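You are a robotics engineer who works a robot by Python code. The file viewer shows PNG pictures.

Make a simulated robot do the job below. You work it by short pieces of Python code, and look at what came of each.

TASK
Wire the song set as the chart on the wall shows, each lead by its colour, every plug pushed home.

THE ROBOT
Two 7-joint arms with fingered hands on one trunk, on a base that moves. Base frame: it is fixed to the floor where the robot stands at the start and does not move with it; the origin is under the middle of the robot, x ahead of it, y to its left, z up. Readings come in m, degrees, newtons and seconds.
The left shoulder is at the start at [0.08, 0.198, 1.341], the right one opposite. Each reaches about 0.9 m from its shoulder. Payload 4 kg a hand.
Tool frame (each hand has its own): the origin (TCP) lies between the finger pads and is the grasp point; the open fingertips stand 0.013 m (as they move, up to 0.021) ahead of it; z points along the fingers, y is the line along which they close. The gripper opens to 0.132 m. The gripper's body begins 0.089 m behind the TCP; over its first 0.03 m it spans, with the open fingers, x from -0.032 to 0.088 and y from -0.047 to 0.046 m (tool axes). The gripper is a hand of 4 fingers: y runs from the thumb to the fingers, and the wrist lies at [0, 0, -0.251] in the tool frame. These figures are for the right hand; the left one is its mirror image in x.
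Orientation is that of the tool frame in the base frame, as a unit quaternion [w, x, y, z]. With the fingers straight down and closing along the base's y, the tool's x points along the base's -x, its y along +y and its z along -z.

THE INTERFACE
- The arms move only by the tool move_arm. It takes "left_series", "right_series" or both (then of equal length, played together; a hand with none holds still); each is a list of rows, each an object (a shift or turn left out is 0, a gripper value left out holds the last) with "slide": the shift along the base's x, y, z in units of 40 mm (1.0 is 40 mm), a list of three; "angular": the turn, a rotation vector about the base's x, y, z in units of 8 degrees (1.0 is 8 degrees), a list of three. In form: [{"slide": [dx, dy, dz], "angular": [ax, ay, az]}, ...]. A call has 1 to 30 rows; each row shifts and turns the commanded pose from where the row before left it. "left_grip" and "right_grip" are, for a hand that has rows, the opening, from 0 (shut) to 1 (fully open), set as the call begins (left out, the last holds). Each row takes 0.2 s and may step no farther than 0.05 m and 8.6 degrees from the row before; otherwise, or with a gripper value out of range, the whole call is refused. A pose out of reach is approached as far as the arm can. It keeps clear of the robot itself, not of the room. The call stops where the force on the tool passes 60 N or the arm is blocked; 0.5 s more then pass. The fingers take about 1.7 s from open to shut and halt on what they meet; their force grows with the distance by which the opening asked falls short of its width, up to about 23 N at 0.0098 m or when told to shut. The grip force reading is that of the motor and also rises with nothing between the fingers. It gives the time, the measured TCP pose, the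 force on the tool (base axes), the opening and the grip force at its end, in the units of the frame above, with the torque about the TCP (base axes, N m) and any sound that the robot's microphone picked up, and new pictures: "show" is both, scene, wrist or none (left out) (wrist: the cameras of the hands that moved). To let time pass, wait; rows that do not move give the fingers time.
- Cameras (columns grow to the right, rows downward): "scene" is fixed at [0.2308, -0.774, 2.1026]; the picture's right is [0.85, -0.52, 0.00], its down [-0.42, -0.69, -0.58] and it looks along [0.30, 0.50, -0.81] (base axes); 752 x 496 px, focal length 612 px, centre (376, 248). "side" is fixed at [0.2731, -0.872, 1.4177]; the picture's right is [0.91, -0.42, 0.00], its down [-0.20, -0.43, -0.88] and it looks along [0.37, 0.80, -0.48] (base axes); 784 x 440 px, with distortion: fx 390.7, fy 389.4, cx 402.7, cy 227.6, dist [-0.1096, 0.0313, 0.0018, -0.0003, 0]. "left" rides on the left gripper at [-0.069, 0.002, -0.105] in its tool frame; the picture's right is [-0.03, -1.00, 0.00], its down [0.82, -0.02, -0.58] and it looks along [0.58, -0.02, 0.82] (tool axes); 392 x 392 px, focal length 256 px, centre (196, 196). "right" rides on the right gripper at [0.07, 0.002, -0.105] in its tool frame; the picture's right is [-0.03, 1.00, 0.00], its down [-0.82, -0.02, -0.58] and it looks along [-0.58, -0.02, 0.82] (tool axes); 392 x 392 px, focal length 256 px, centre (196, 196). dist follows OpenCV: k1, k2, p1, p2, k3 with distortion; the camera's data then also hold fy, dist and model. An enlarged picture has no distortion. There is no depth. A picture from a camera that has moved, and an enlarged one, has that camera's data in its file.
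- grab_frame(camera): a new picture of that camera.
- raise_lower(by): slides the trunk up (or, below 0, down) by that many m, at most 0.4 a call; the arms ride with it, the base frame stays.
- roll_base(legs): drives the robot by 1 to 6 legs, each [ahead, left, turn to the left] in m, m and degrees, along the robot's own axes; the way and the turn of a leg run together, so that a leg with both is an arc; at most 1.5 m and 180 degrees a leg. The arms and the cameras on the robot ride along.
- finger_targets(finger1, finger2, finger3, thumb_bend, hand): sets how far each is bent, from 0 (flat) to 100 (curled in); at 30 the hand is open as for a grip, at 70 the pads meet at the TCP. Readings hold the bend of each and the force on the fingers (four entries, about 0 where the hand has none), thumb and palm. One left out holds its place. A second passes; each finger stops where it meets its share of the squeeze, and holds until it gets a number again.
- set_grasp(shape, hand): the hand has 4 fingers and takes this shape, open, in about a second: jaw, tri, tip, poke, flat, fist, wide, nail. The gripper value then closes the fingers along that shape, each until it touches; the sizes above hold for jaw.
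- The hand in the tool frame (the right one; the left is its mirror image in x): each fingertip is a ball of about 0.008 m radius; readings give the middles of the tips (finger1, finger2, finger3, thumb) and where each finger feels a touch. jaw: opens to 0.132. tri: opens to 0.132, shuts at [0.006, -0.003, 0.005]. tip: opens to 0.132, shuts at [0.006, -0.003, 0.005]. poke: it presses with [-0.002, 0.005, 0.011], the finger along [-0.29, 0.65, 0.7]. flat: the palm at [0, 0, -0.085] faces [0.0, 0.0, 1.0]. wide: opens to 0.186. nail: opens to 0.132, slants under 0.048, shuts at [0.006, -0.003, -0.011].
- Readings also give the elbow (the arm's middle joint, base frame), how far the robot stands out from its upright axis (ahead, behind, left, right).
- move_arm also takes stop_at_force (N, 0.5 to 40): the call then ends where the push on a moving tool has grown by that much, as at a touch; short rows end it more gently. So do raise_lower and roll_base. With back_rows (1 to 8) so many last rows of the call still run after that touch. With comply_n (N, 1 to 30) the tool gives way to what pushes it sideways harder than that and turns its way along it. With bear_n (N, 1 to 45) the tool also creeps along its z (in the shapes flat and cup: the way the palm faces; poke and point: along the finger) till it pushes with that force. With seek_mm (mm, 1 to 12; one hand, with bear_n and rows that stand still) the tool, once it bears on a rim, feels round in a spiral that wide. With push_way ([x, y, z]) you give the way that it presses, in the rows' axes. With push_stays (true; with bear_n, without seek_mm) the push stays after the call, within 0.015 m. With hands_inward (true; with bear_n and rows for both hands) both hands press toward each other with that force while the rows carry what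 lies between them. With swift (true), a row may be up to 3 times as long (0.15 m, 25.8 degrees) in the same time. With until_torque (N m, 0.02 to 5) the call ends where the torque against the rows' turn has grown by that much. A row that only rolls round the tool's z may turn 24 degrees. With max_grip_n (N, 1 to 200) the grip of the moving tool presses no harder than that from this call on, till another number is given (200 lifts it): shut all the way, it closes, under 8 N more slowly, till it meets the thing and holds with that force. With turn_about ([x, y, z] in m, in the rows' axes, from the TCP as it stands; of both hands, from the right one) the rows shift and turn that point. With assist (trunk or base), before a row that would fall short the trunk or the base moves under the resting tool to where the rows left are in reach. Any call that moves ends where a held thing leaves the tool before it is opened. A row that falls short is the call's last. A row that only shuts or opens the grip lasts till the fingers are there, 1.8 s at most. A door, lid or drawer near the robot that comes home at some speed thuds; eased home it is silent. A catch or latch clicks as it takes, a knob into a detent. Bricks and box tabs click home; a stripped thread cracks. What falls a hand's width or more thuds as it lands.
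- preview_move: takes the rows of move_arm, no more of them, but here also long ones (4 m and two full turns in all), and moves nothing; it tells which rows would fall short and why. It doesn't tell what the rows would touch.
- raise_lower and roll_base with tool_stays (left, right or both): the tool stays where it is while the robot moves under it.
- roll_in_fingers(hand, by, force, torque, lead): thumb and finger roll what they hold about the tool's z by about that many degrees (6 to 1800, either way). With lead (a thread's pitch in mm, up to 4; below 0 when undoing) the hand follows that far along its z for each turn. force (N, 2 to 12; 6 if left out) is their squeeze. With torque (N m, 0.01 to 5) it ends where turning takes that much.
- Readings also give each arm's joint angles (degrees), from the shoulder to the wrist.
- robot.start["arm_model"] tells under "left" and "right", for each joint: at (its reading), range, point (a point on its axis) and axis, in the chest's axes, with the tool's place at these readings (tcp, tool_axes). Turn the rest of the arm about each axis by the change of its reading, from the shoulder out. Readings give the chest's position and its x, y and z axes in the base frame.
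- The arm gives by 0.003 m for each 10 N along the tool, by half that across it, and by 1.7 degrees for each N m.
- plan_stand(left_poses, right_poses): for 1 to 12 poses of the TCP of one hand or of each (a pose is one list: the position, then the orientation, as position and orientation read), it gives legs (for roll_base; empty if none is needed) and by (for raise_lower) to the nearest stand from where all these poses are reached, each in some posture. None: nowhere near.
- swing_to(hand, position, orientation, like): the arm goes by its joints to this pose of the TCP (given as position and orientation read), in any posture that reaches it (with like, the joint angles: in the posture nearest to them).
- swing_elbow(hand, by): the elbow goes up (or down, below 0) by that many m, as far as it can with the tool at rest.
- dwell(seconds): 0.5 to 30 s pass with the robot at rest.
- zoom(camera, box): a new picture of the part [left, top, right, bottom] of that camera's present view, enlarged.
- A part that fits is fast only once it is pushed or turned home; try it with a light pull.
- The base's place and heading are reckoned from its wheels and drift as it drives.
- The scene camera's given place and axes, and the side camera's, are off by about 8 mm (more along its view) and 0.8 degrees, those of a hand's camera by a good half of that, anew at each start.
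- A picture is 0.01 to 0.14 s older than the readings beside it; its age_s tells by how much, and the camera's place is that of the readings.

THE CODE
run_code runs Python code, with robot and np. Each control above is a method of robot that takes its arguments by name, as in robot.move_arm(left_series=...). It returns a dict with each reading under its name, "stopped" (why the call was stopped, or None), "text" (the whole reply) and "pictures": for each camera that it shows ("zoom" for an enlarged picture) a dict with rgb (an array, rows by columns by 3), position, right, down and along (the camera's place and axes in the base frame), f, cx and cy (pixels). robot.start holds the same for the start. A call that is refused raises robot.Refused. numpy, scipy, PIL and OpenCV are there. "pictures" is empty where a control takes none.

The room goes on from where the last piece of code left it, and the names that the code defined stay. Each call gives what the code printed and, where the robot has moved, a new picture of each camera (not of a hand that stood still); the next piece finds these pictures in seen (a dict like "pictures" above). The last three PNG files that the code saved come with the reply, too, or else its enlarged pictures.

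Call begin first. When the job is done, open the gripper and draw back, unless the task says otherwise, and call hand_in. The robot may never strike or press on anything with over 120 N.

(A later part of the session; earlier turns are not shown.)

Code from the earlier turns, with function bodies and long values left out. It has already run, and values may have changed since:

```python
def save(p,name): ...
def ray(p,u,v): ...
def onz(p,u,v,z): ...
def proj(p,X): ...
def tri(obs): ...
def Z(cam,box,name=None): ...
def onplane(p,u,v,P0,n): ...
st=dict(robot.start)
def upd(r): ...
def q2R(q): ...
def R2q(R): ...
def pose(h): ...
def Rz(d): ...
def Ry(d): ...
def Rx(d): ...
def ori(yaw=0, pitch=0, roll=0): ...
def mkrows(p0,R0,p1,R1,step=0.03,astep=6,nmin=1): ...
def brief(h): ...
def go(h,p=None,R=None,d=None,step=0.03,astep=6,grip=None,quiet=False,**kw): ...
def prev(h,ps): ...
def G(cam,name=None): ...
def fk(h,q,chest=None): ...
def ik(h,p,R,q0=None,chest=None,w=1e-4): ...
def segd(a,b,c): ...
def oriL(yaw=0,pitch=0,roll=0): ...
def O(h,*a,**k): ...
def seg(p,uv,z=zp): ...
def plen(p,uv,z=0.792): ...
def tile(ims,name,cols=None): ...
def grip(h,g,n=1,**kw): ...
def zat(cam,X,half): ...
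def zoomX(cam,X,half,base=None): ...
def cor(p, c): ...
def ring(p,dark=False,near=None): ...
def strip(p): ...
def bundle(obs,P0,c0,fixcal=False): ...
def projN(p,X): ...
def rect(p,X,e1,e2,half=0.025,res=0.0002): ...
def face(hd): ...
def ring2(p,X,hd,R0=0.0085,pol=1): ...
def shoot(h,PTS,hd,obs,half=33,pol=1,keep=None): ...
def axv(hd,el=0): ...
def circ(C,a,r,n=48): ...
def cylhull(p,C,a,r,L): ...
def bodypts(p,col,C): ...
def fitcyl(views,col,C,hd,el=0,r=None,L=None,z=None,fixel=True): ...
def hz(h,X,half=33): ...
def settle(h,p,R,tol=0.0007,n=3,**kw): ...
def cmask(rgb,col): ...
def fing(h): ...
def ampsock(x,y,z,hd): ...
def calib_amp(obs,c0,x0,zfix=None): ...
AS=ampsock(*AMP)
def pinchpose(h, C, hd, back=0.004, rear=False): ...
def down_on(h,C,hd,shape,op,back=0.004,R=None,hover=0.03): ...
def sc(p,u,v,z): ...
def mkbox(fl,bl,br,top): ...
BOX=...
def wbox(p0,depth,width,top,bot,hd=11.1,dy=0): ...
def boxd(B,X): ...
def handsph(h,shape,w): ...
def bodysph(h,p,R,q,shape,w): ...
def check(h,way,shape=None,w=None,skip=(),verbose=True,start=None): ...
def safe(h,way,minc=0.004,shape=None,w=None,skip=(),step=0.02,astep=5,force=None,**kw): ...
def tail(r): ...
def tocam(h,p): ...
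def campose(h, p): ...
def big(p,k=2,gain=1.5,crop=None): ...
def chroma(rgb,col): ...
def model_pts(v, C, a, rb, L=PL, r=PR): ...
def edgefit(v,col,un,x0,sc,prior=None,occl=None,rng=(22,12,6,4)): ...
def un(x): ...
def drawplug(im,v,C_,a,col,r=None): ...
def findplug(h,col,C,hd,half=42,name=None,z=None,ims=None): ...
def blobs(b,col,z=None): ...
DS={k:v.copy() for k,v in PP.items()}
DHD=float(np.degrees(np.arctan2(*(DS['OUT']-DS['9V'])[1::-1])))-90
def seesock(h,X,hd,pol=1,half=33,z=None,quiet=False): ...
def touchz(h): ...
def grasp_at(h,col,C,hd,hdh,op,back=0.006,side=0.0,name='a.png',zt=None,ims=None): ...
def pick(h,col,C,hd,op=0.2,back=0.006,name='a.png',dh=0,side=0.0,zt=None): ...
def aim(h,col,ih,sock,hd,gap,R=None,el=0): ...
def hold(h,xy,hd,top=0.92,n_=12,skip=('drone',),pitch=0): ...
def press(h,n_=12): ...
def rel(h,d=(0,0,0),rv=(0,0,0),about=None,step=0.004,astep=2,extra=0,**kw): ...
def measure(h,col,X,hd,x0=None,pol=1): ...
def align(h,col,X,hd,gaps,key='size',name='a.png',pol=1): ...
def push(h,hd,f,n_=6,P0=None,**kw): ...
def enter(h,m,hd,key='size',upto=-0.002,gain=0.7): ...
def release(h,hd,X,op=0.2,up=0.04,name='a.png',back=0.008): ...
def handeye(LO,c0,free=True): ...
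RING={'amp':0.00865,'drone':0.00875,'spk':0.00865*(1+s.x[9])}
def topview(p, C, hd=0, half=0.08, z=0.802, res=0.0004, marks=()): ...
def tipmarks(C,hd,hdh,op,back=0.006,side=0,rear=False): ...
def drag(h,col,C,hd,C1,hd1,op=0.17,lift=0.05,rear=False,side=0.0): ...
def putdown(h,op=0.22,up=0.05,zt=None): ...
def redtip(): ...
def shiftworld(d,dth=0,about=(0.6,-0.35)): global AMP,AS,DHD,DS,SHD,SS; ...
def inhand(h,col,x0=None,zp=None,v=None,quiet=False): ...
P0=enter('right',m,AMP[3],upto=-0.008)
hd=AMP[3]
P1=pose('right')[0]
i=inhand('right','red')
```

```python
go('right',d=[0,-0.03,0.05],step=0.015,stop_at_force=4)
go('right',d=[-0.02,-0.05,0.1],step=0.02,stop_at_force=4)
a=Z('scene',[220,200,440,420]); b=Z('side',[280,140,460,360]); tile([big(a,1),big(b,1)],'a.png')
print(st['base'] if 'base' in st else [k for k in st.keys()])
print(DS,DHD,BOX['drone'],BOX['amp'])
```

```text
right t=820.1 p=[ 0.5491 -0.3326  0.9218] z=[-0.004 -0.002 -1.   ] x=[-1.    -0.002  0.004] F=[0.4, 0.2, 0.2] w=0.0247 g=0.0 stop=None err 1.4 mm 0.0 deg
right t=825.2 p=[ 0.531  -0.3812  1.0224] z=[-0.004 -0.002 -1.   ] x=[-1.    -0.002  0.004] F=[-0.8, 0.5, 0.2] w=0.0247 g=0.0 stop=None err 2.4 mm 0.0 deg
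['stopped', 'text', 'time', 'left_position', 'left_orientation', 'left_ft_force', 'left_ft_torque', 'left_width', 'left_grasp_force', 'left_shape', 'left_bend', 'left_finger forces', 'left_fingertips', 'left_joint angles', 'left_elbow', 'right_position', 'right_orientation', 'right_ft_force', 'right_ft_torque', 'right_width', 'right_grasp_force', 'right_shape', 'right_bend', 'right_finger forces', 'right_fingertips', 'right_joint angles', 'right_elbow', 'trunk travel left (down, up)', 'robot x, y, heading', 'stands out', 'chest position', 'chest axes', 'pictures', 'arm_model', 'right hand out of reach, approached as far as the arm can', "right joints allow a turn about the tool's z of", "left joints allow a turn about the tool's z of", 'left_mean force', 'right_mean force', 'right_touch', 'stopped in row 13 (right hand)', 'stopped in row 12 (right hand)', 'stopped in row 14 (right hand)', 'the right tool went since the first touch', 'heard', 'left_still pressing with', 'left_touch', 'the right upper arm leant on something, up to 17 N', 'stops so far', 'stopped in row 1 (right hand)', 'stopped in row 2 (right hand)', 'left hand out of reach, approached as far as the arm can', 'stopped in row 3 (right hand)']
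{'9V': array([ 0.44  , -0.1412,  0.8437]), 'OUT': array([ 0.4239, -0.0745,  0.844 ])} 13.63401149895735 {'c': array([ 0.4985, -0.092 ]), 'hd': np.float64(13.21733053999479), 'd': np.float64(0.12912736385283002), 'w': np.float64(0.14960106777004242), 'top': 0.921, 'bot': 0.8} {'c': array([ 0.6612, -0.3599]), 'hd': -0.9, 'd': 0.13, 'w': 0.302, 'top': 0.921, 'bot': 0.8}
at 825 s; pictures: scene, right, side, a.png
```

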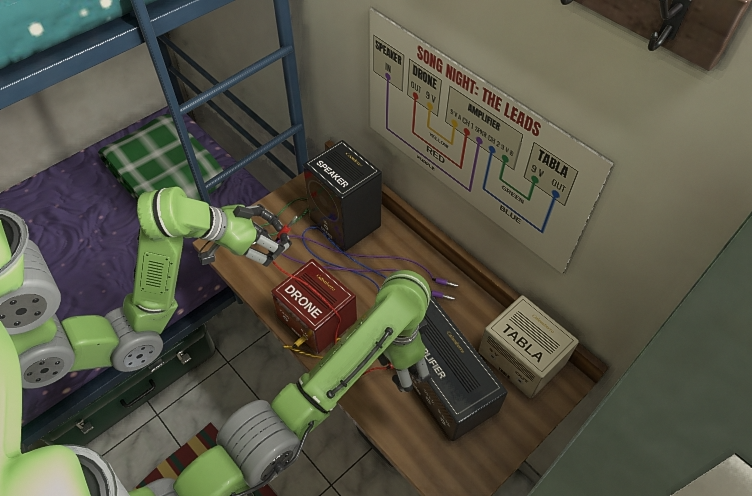

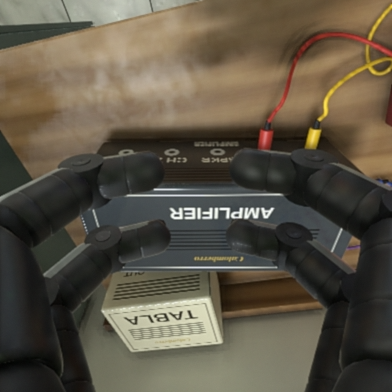

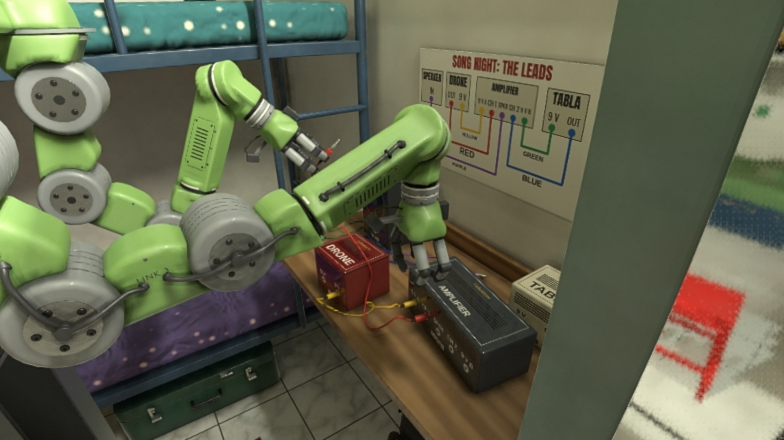

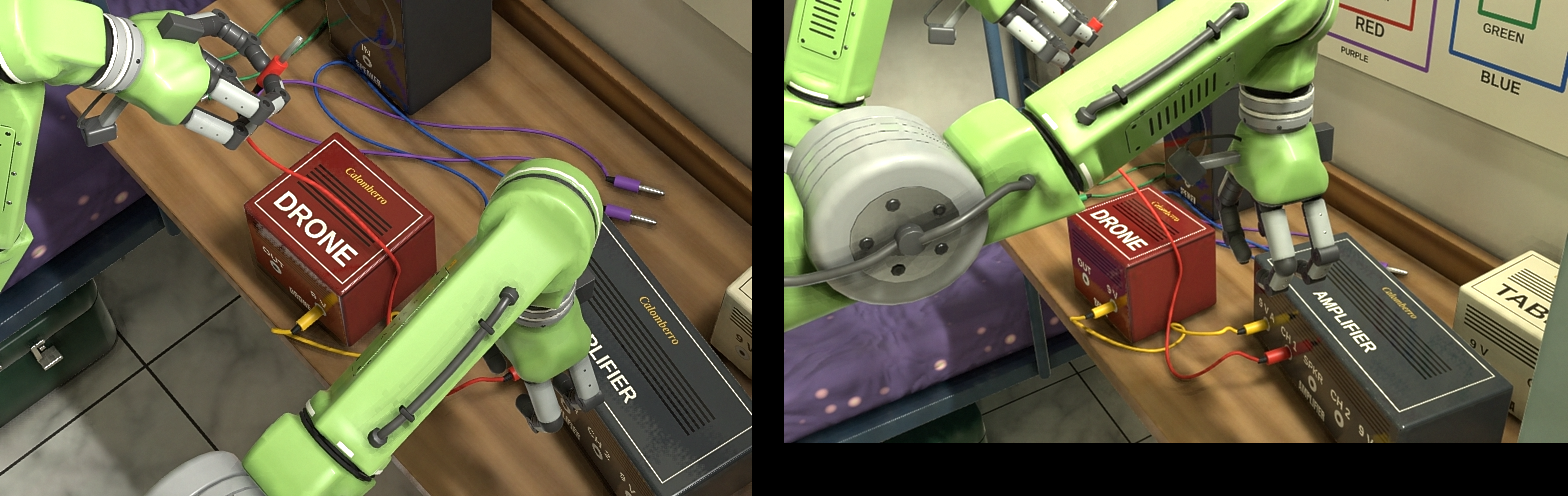

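```python
ihl=inhand('left','red'); tile([ihl['im'],G('left')],'a.png'); fing('left')
print(st['robot x, y, heading'],st['trunk travel left (down, up)'],st['left_joint angles'],st['right_joint angles'])
pt,Rt=aim('left','red',ihl,DS['OUT'],DHD,0.025,R=oriL(DHD)); print(pt,Rt)
way=[((0.36,-0.10,1.05),oriL(5,20)),((0.325,-0.098,0.95),Rt),(pt,Rt)]
check('left',way)
prev('left',way)
```

```text
in hand y,s,z mm [-0.3  3.4 -7.9] touch z -8.0 yaw/pitch [ 0.2 -0.3] rb 3.9 dr -0.44 med 0.033 [16, 7, 17]
  tips [[-0.0178, 0.0046, -0.0112], [0.0182, 0.0119, -0.0118], [0.0185, -0.0112, -0.0109], [-0.019, -0.0089, -0.0091]] ff [0.1, 12.2, 12.5, 0.0, 0.0, 0.0] bend [76.0, 73.0, 73.0, 61.0] touch [None, [0.0178, 0.0068, -0.009], [0.0188, -0.0063, -0.0082], None]
[-0.0599, -0.2736, -0.4] [-0.747, 0.093] [4.1, -12.3, 49.7, 119.8, 126.5, 147.8, 26.3] [-11.1, 17.0, 66.5, 28.6, 120.9, 146.6, 41.2]
[ 0.3359 -0.0962  0.8362] [[ 0.9711  0.2385 -0.0048]
 [ 0.2385 -0.9711 -0.0012]
 [-0.0049 -0.     -1.    ]]
clear {} ik 0.0 [ -2. -30.  50.  85. 132. 132.  58.]
every row is in reach
left fingertips at the last pose, as now bent (base frame): [[0.32, -0.104, 0.847], [0.357, -0.104, 0.847], [0.351, -0.081, 0.847], [0.316, -0.092, 0.846]]
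at 825 s; pictures: scene, side, a.png
```

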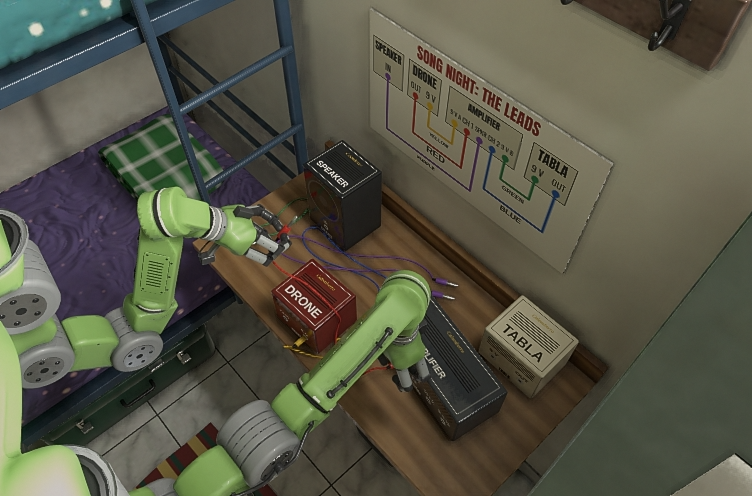

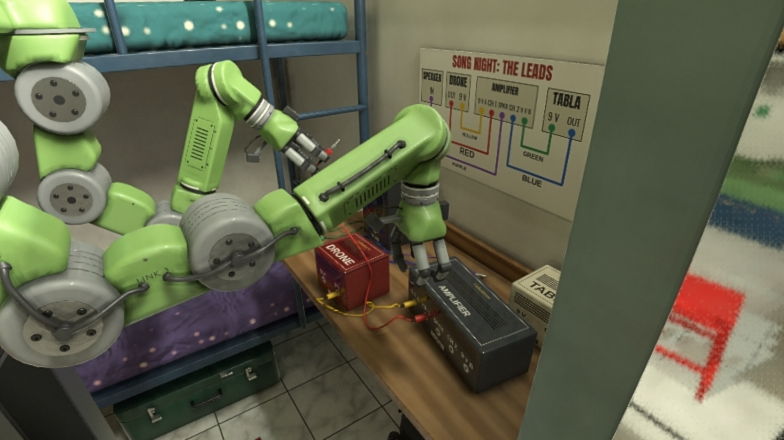

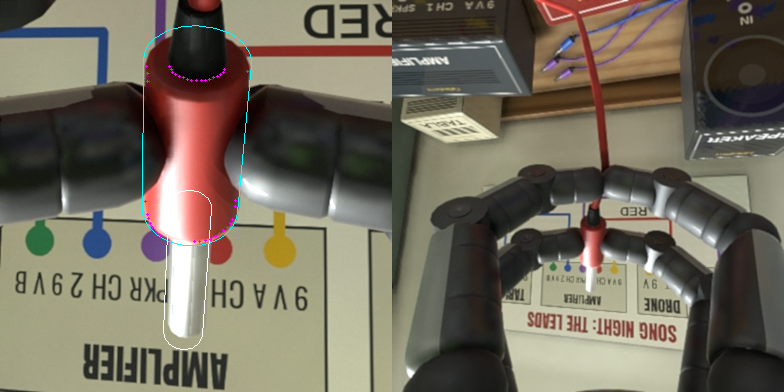

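```python
ok=safe('left',[((0.36,-0.13,1.13),oriL(5,30)),((0.32,-0.13,1.02),oriL(10,10))])
fing('left')
a=Z('scene',[200,220,420,440]); b=Z('side',[260,160,460,360]); tile([big(a,1),big(b,1)],'a.png')
```

```text
clear {} ik 0.0 [-12. -51.  85.  93. 103. 162.  38.]
left t=828.5 p=[ 0.3218 -0.1313  1.0185] z=[ 0.174  0.027 -0.984] x=[0.97  0.17  0.176] F=[-0.3, 0.1, -0.7] w=0.0008 g=13.8 stop=None err 2.7 mm 0.2 deg
  tips [[-0.0178, 0.0046, -0.0112], [0.0182, 0.0119, -0.0118], [0.0185, -0.0112, -0.0109], [-0.019, -0.0089, -0.0091]] ff [0.1, 12.7, 12.8, 0.0, 0.0, 0.0] bend [76.0, 73.0, 73.0, 61.0] touch [None, [0.0185, 0.0071, -0.0072], [0.0186, -0.0042, -0.0079], None]
at 829 s; pictures: scene, left, side, a.png
```

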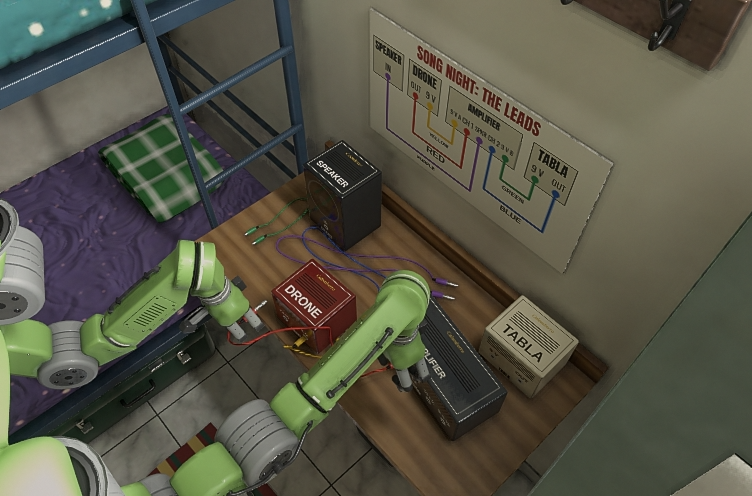

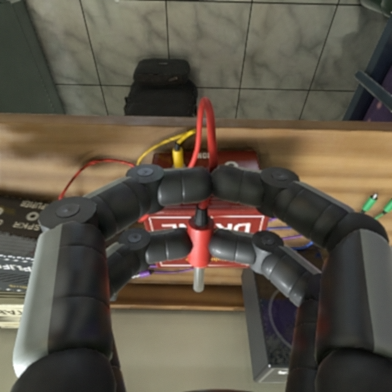

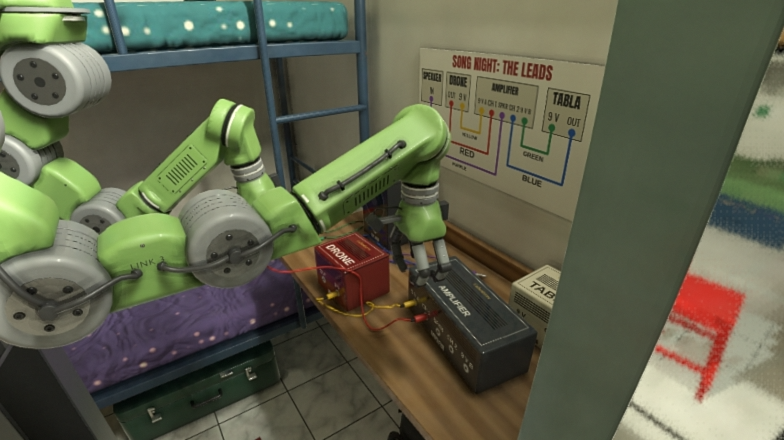

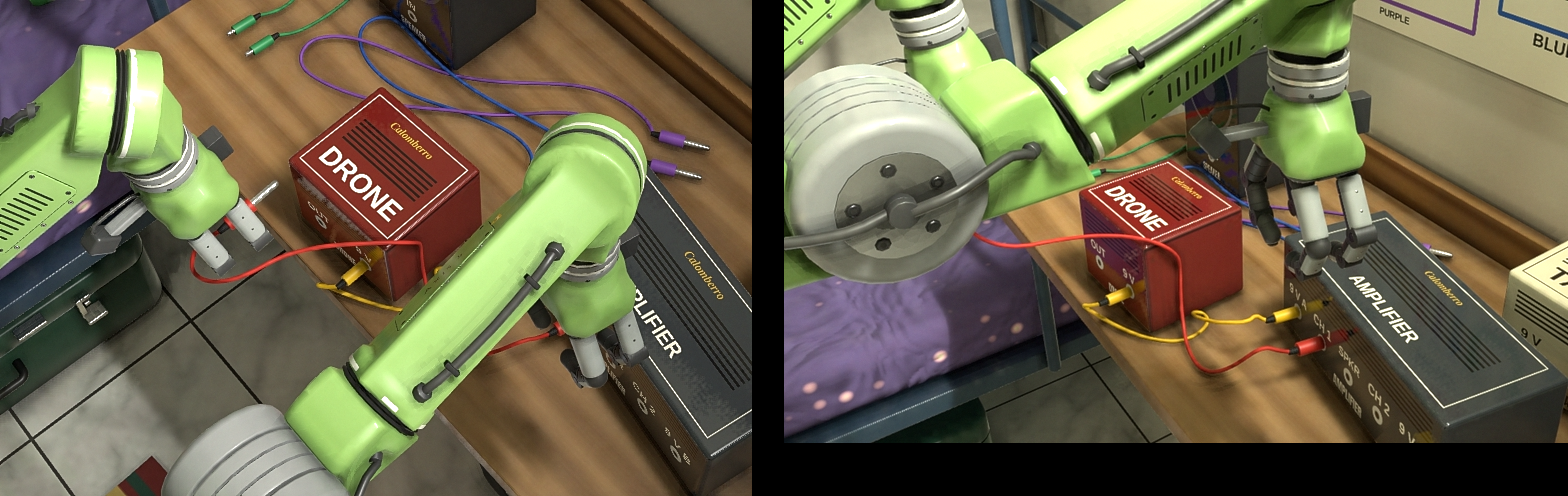

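```python
ihl=inhand('left','red')
pt,Rt=aim('left','red',ihl,DS['OUT'],DHD,0.028,R=oriL(DHD))
ok=safe('left',[((0.31,-0.10,0.92),Rt),(pt,Rt)])
R0=RING['drone']; print(RING)
m=measure('left','red',DS['OUT'],DHD); tile([m['ih']['im'],big(m['ss']['pic'],1,1.5)],'a.png'); print(m['S']); fing('left')
```

```text
in hand y,s,z mm [-0.7  3.2 -6.9] touch z -7.0 yaw/pitch [-2.7  5.4] rb 4.2 dr 1.27 med 0.069 [19, 1, 17]
clear {} ik 0.0 [ -4. -29.  38.  93. 138. 119.  65.]
left t=831.6 p=[ 0.3345 -0.0967  0.8364] z=[ 0.094  0.025 -0.995] x=[0.977 0.188 0.097] F=[-0.5, 0.8, 0.0] w=0.0007 g=13.2 stop=None err 1.3 mm 0.2 deg
{'amp': 0.00865, 'drone': 0.00875, 'spk': np.float64(0.00821981411246092)}
in hand y,s,z mm [-0.1  3.7 -7.1] touch z -7.8 yaw/pitch [0.2 0.2] rb 4.1 dr -0.17 med 0.056 [21, 6, 17]
ok True gap,left,up mm: size [33.1 10.2 -7.7] z [28.1 10.  -5.2] | yaw err 3.0 elev 5.3 sock [ 0.4274 -0.0679  0.8415]
{'size': array([ 0.4277, -0.0679,  0.841 ]), 'z': array([ 0.4228, -0.0693,  0.8435]), 'face': array([ 0.4228, -0.0693,  0.8435])}
  tips [[-0.0181, 0.0038, -0.0107], [0.0182, 0.0119, -0.0118], [0.0185, -0.0112, -0.0109], [-0.019, -0.0089, -0.0091]] ff [0.0, 12.2, 12.3, 0.1, 0.0, 0.1] bend [76.0, 73.0, 74.0, 61.0] touch [None, [0.0181, 0.007, -0.0084], [0.0189, -0.0047, -0.0084], None]
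at 832 s; pictures: scene, left, side, a.png
```

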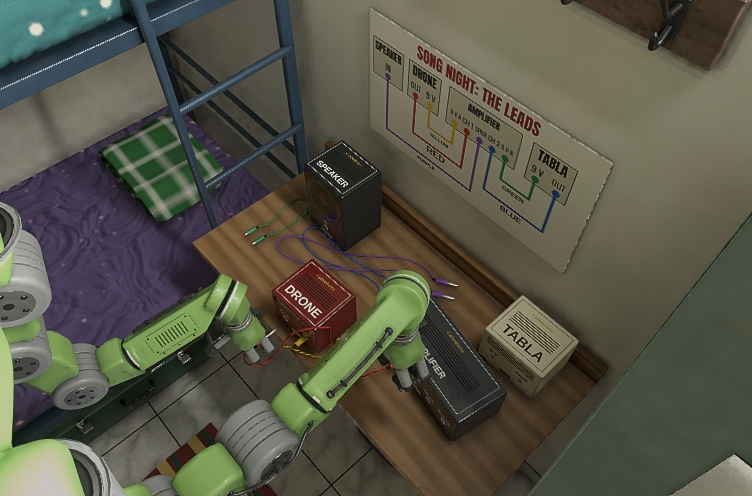

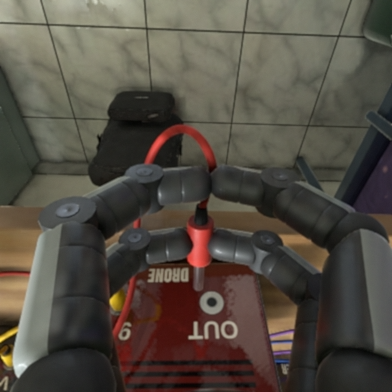

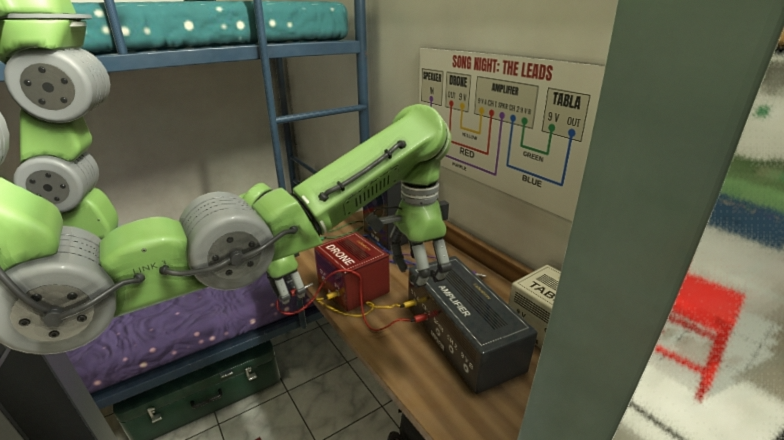

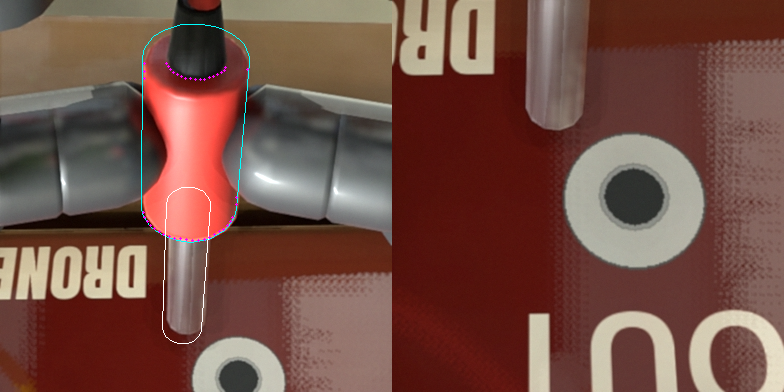

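```python
m=align('left','red',m['S']['size'],DHD,[0.02])
print(m['S'])
for hdh in (60,80,100):
    R=O('right',hdh); p=np.array([0.53,-0.10,0.934])
    print(hdh); check('right',[((0.55,-0.25,1.02),O('right',30)),(p+[0,0,0.06],R),(p+[0,0,0.008],R)],'jaw',0.033)
```

```text
in hand y,s,z mm [-0.   3.5 -7.1] touch z -7.8 yaw/pitch [0.3 0.5] rb 4.0 dr -0.19 med 0.049 [21, 5, 17]
ok True gap,left,up mm: size [33.3 10.3 -7.5] z [34.3 10.3 -8. ] | yaw err 3.1 elev 5.1 sock [ 0.4274 -0.0679  0.8415]
in hand y,s,z mm [ 0.1  2.1 -8.4] touch z -8.9 yaw/pitch [ 0.1 -0.1] rb 4.1 dr -0.42 med 0.049 [21, 5, 17]
ok True gap,left,up mm: size [22.1  0.7 -1.4] z [21.3  0.7 -0.9] | yaw err -0.2 elev 0.3 sock [ 0.4264 -0.0667  0.841 ]
{'size': array([ 0.4264, -0.0667,  0.841 ]), 'z': array([ 0.4256, -0.0669,  0.8415]), 'face': array([ 0.4271, -0.0665,  0.8406])}
60
clear {'drone': (0.007, 'hand', 2, 1.0)} ik 0.0039 [-37.  75. -12.  19. 150.  97.  37.]
80
clear {'drone': (0.007, 'hand', 2, 1.0)} ik 0.0039 [-37.  75. -12.  19. 150.  97.  17.]
100
clear {'drone': (0.007, 'hand', 2, 1.0)} ik 0.004 [-37.  75. -12.  19. 150.  97.  -3.]
at 834 s; pictures: scene, left, side, a.png
```

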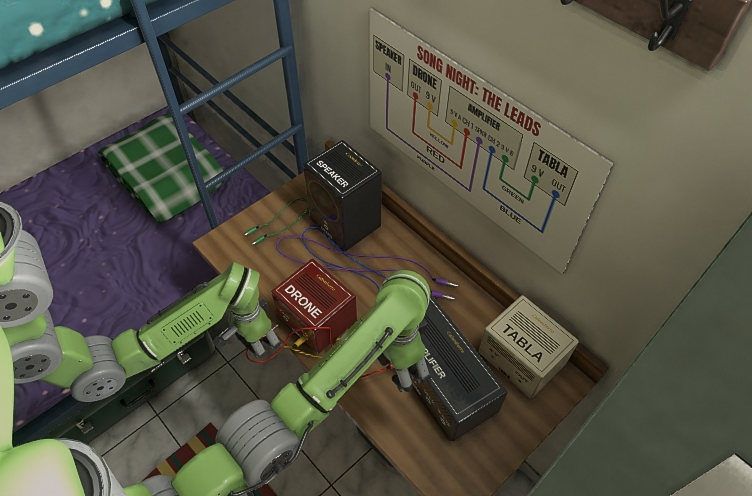

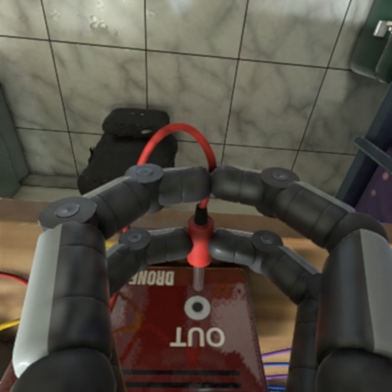

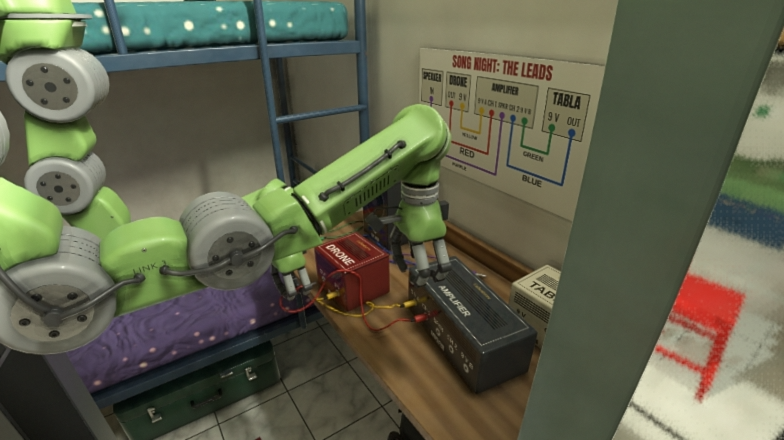

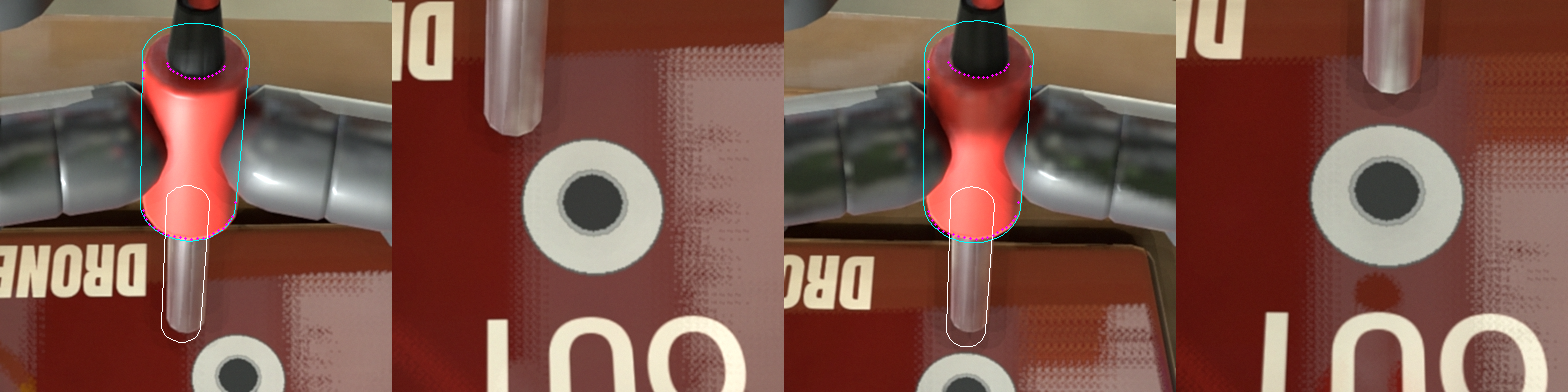

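```python
d=m['S']['size']-DS['OUT']; print(d); d[2]=0
BOX['drone']['c']=BOX['drone']['c']+d[:2]; DS['OUT']=m['S']['size'].copy(); DS['9V']=DS['9V']+d
r=upd(robot.roll_base(legs=[[0,0.07,0]],tool_stays='left')); print(r['stopped'],st['robot x, y, heading'],brief('left'))
ok=safe('right',[((0.55,-0.22,1.03),O('right',40))])
ok=hold('right',[0.525,-0.07],80)
print(ok)
```

```text
[ 0.0026  0.0079 -0.003 ]
None [-0.0561, -0.2099, -0.9] left t=835.9 p=[ 0.3439 -0.0901  0.8337] z=[ 0.005  0.011 -1.   ] x=[0.971 0.24  0.007] F=[-0.1, 0.9, 0.8] w=0.0007 g=14.3 stop=None
clear {} ik 0.0 [-20.  31.  52.  24. 129. 136.  19.]
right t=838.0 p=[ 0.5487 -0.2171  1.0304] z=[-0.004  0.001 -1.   ] x=[-0.767 -0.641  0.003] F=[0.1, -0.7, 0.1] w=0.0247 g=0.1 stop=None err 3.2 mm 0.3 deg
clear {'drone': (0.007, 'hand', 1, 1.0), 'other': (0.03, 'arm', 1, 1.0)} ik 0.0 [-34.  50.  20.  20. 144. 111.   8.]
clear {'drone': (0.007, 'hand', 1, 1.0), 'other': (0.03, 'arm', 1, 1.0)} ik 0.0 [-34.  50.  20.  20. 144. 111.   8.]
right t=845.1 p=[ 0.5253 -0.0696  0.9428] z=[ 0.004  0.001 -1.   ] x=[-0.17  -0.985 -0.002] F=[-0.3, -0.5, -0.1] w=0.0339 g=0.0 stop=None err 0.9 mm 0.3 deg
True
at 845 s; pictures: scene, right, side
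```

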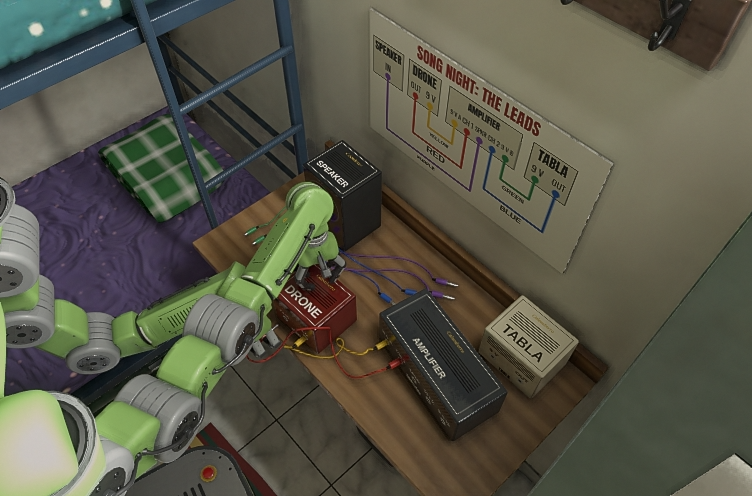

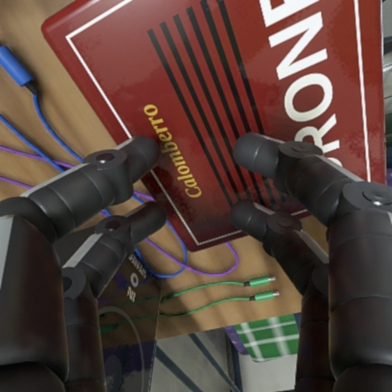

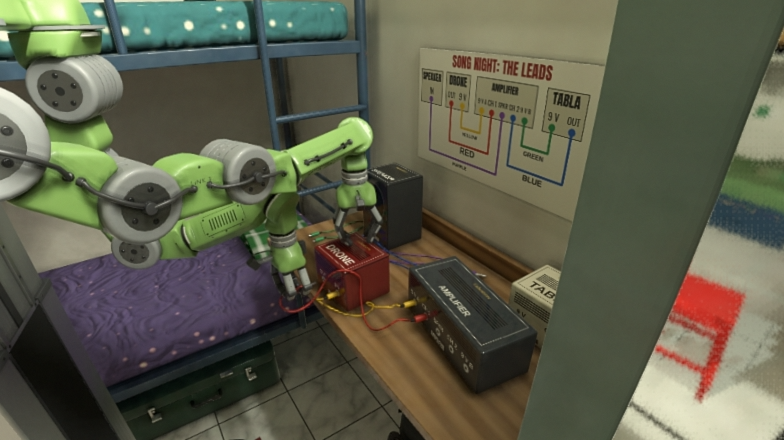

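```python
go('right',d=[-0.008,0,0],quiet=True)
pl,Rl=pose('left'); check('left',[(pl+axv(DHD)*0.06,Rl)],skip=('drone',))
press('right',15)
m=align('left','red',DS['OUT'],DHD,[0.01])
print(brief('right'))
```

```text
clear {'other': (0.011, 'hand', 0, 1.0)} ik 0.0 [ -9.  -2.  20.  91. 127. 138.  61.]
right t=847.5 p=[ 0.5184 -0.0691  0.9327] z=[ 0.003  0.005 -1.   ] x=[-0.173 -0.985 -0.006] F=[-2.3, -2.8, 16.2] w=0.031 g=0.1 stop=None
  | stops so far: 2
in hand y,s,z mm [ 0.1  3.3 -6.9] touch z -7.2 yaw/pitch [-0.2 -1.1] rb 4.7 dr -0.31 med 0.066 [21, 6, 16]
ok True gap,left,up mm: size [21.6  1.  -1.3] z [23.2  1.1 -2.2] | yaw err -0.4 elev 1.5 sock [ 0.427  -0.0663  0.8419]
in hand y,s,z mm [ 0.   3.2 -7.2] touch z -7.6 yaw/pitch [ 0.1 -0.2] rb 4.1 dr -0.37 med 0.058 [21, 5, 17]
ok True gap,left,up mm: size [9.4 0.4 0.1] z [9.5 0.4 0.1] | yaw err 0.4 elev -0.6 sock [ 0.4278 -0.0692  0.842 ]
right t=849.3 p=[ 0.5185 -0.0692  0.9327] z=[ 0.     0.006 -1.   ] x=[-0.168 -0.986 -0.006] F=[-1.7, -1.1, 15.1] w=0.0327 g=0.0 stop=None
at 849 s; pictures: scene, right, left, side, a.png
```

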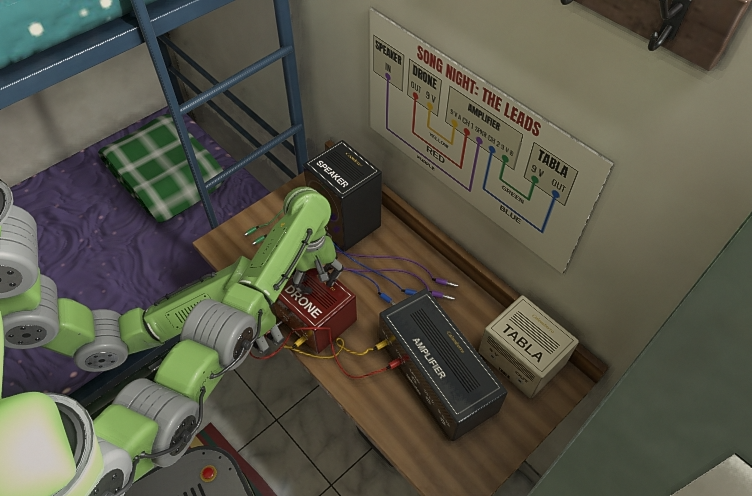

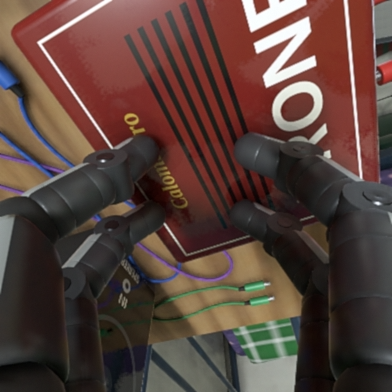

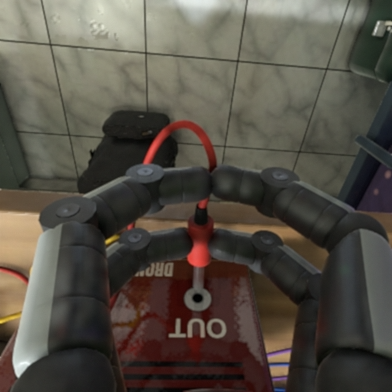

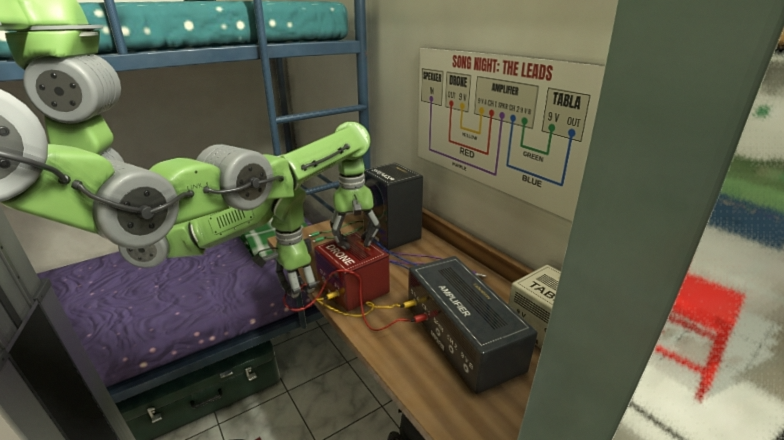

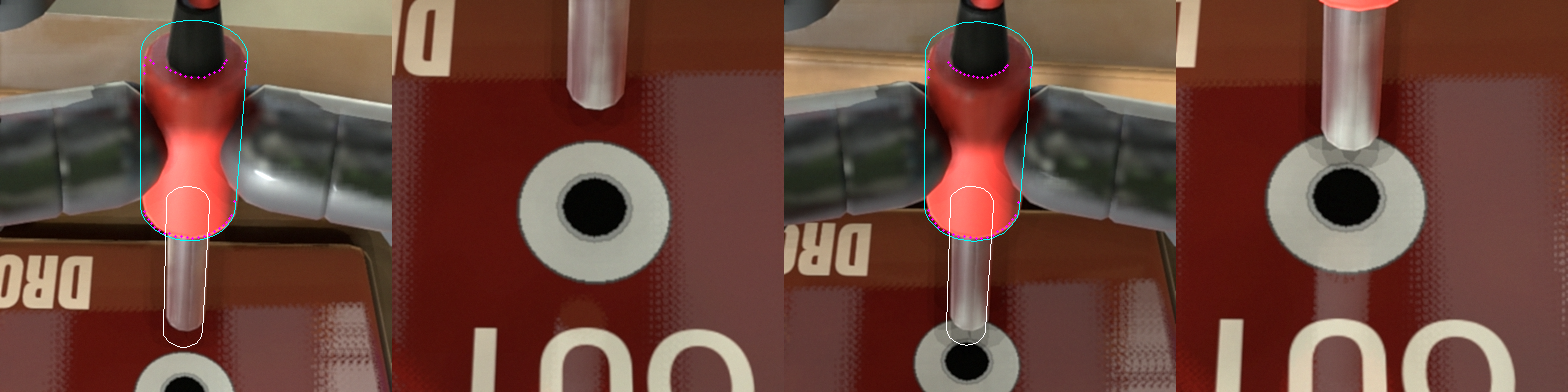

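```python
P0=enter('left',m,DHD,upto=-0.006)
i=inhand('left','red'); tile([i['im'],G('left')],'a.png'); fing('left')
```

```text
entered mm [ 7.3  0.2 -2. ] [-0.1, -0.7, 0.8] None
  | stops so far: 2
in hand y,s,z mm [ 0.   3.5 -7.1] touch z -7.3 yaw/pitch [ 0.4 -1.1] rb 3.9 dr -0.31 med 0.037 [21, 5, 17]
  tips [[-0.0177, 0.0044, -0.0108], [0.0182, 0.0119, -0.0118], [0.0179, -0.0097, -0.0111], [-0.019, -0.0089, -0.0091]] ff [0.0, 12.1, 12.3, 0.1, 0.0, 0.1] bend [76.0, 73.0, 74.0, 61.0] touch [None, [0.0181, 0.0064, -0.0081], [0.0179, -0.0047, -0.0078], None]
at 853 s; pictures: scene, left, side, a.png
```

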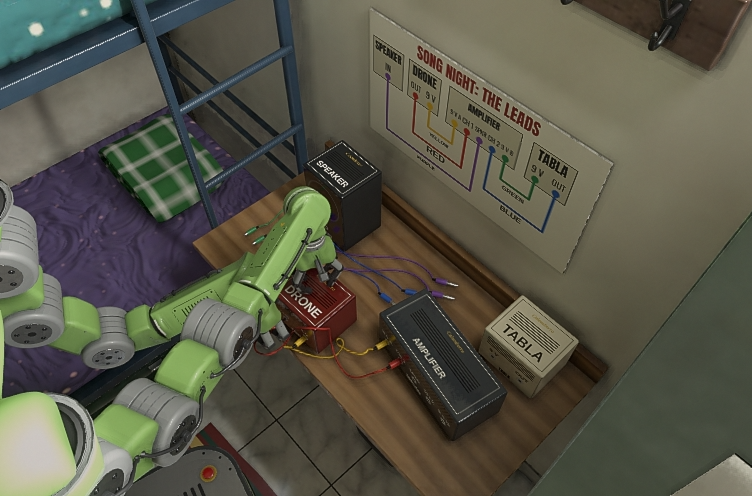

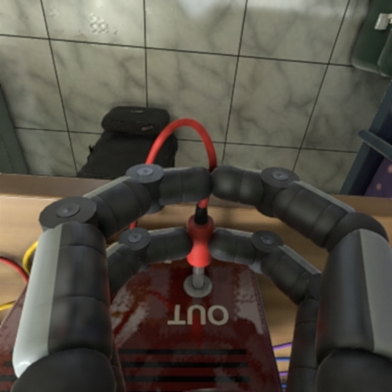

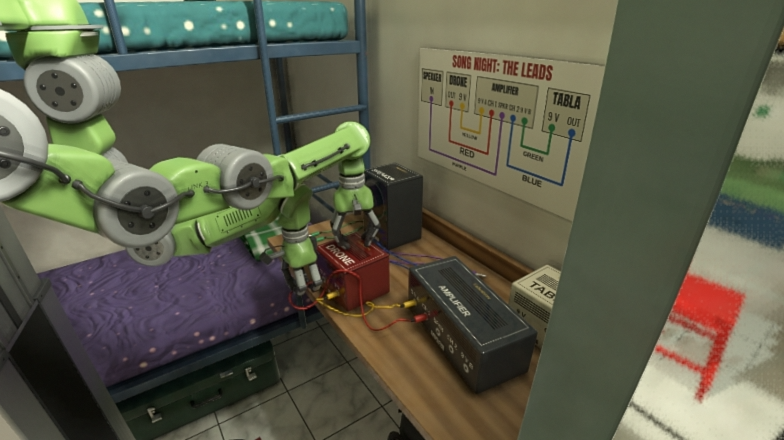

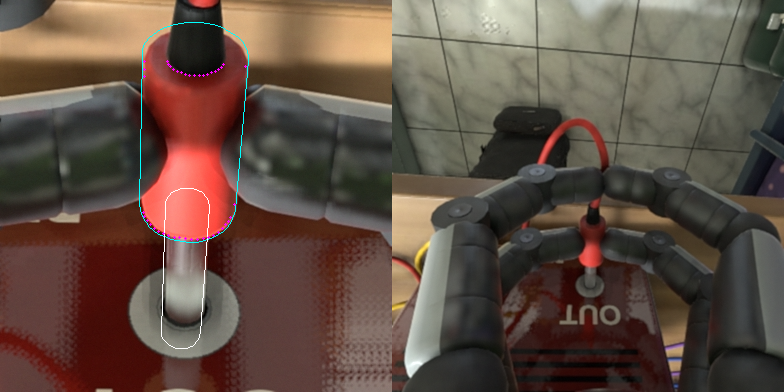

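```python
for f in (4,7,8):
    sn=push('left',DHD,f,8,P0)
    if (pose('left')[0]-P0)@axv(DHD)>0.021: break
i=inhand('left','red'); tile([i['im'],G('left')],'a.png'); fing('left'); print(brief('right'))
```

```text
push 4 travel mm [11.6 -0.4 -1.9] F mean [-0.8 -0.4  0.2] now -1.9 None   | stops so far: 2
push 7 travel mm [18.9  0.5 -1.4] F mean [-3.3 -0.3  0.3] now -3.0 None   | stops so far: 2
push 8 travel mm [21.3  0.2 -0.9] F mean [-5.8 -0.3  0.8] now -7.4 None   | stops so far: 2
in hand y,s,z mm [-0.6  4.8 -7.6] touch z -7.6 yaw/pitch [1.1 9.8] rb 3.8 dr 0.53 med 0.062 [21, 1, 6]
  tips [[-0.0183, 0.0035, -0.0105], [0.0182, 0.0119, -0.0118], [0.0179, -0.0097, -0.0111], [-0.019, -0.0089, -0.0091]] ff [0.0, 12.8, 12.4, 0.0, 0.1, 0.0] bend [76.0, 73.0, 74.0, 61.0] touch [None, [0.0184, 0.0077, -0.0084], [0.0182, -0.0056, -0.008], None]
right t=858.4 p=[ 0.5182 -0.069   0.9325] z=[ 0.003  0.005 -1.   ] x=[-0.168 -0.986 -0.006] F=[-1.4, -0.9, 14.0] w=0.0332 g=0.0 stop=None
at 858 s; pictures: scene, left, side, a.png
```

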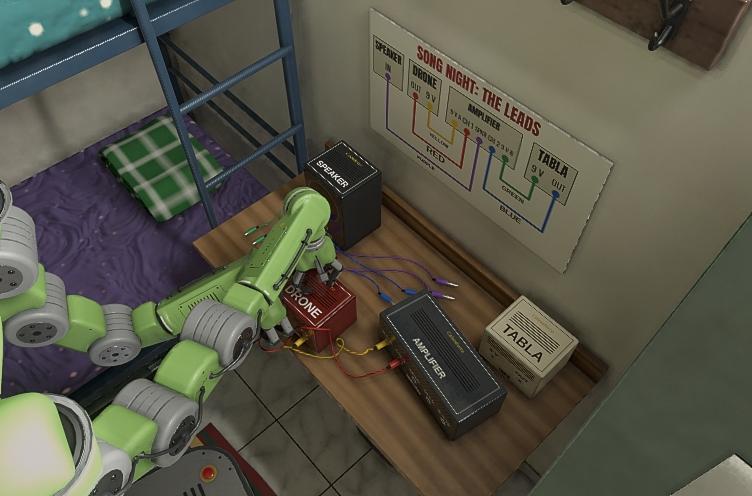

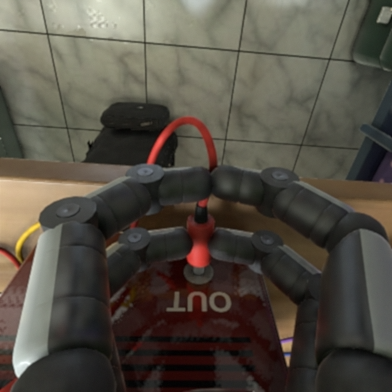

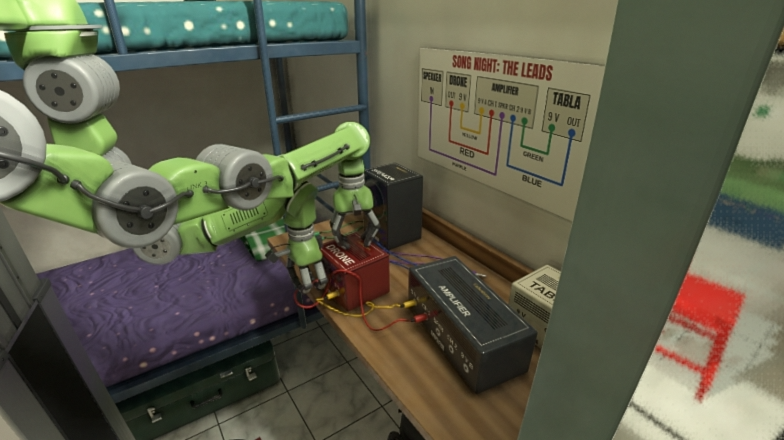

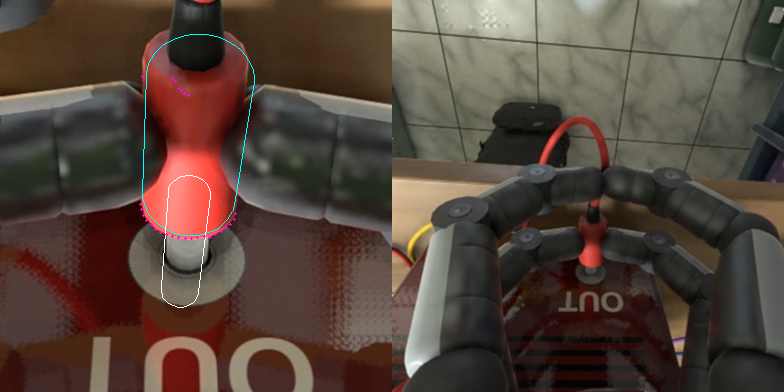

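```python
def regrip_home(h,col,hd,back=0.004,down=0.001,fs=(8,12,14,15),op=0.19):
    push(h,hd,1,6)
    grip(h,op,n=3,max_grip_n=200)
    rel(h,-axv(hd)*back+[0,0,-down],step=0.002,stop_at_force=4)
    i0=inhand(h,col)
    grip(h,0,n=8,max_grip_n=20); fing(h); print(brief(h))
    P1=pose(h)[0]; sn=False
    for f in fs:
        sn=push(h,hd,f,8,P1)
        if sn: break
    i=inhand(h,col); tile([i0['im'],i['im'],G(h)],'a.png'); fing(h); return sn
sn=regrip_home('left','red',DHD,0.005,0.0025); print(brief('right'))
```

```text
push 1 travel mm [0. 0. 0.] F mean [-2.7 -0.3  0.6] now -1.8 None   | stops so far: 2
in hand y,s,z mm [ 0.  11.5 -5.6] touch z -7.2 yaw/pitch [ 0.3 -3.2] rb 4.2 dr -0.02 med 0.061 [21, 40, 16]
  tips [[-0.0177, 0.0032, -0.0121], [0.0177, 0.0133, -0.012], [0.0181, -0.0109, -0.0128], [-0.0195, -0.0061, -0.0124]] ff [0.0, 16.3, 16.0, 0.0, 0.0, 0.0] bend [77.0, 73.0, 74.0, 86.0] touch [None, [0.0174, 0.0065, -0.0088], [0.016, -0.0048, -0.008], None]
left t=865.6 p=[ 0.3775 -0.0792  0.8313] z=[-0.021  0.004 -1.   ] x=[ 0.973  0.231 -0.019] F=[-0.9, -1.1, 0.7] w=0.0013 g=20.3 stop=None
push 8 travel mm [-0.9  0.2  0.5] F mean [-6.7 -0.1  0.3] now -8.6 None   | stops so far: 2
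push 12 travel mm [ 2.8 -1.4 -0.1] F mean [-10.1  -0.3   0.4] now -11.0 None   | stops so far: 2
push 14 travel mm [ 6.3 -0.3 -0.2] F mean [-10.5  -0.3   0.8] now -8.9 None   | stops so far: 2
push 15 travel mm [13.5 -1.5  0.9] F mean [-10.8  -0.1   1.1] now -13.3 None   | heard: snap | stops so far: 2
in hand y,s,z mm [-0.3  7.  -9.1] touch z -8.7 yaw/pitch [-0.4  0. ] rb 4.0 dr -0.15 med 0.06 [21, 10, 15]
  tips [[-0.0177, 0.0032, -0.0121], [0.0172, 0.012, -0.0119], [0.0181, -0.0109, -0.0128], [-0.0195, -0.0061, -0.0124]] ff [0.0, 17.9, 17.6, 0.0, 0.1, 0.1] bend [77.0, 73.0, 74.0, 86.0] touch [None, [0.0181, 0.0074, -0.0094], [0.0181, -0.0055, -0.0092], None]
right t=873.0 p=[ 0.5182 -0.0681  0.9339] z=[ 0.007  0.004 -1.   ] x=[-0.17  -0.985 -0.005] F=[2.3, -0.8, 14.7] w=0.0338 g=0.1 stop=None
at 873 s; pictures: scene, left, side, a.png
```

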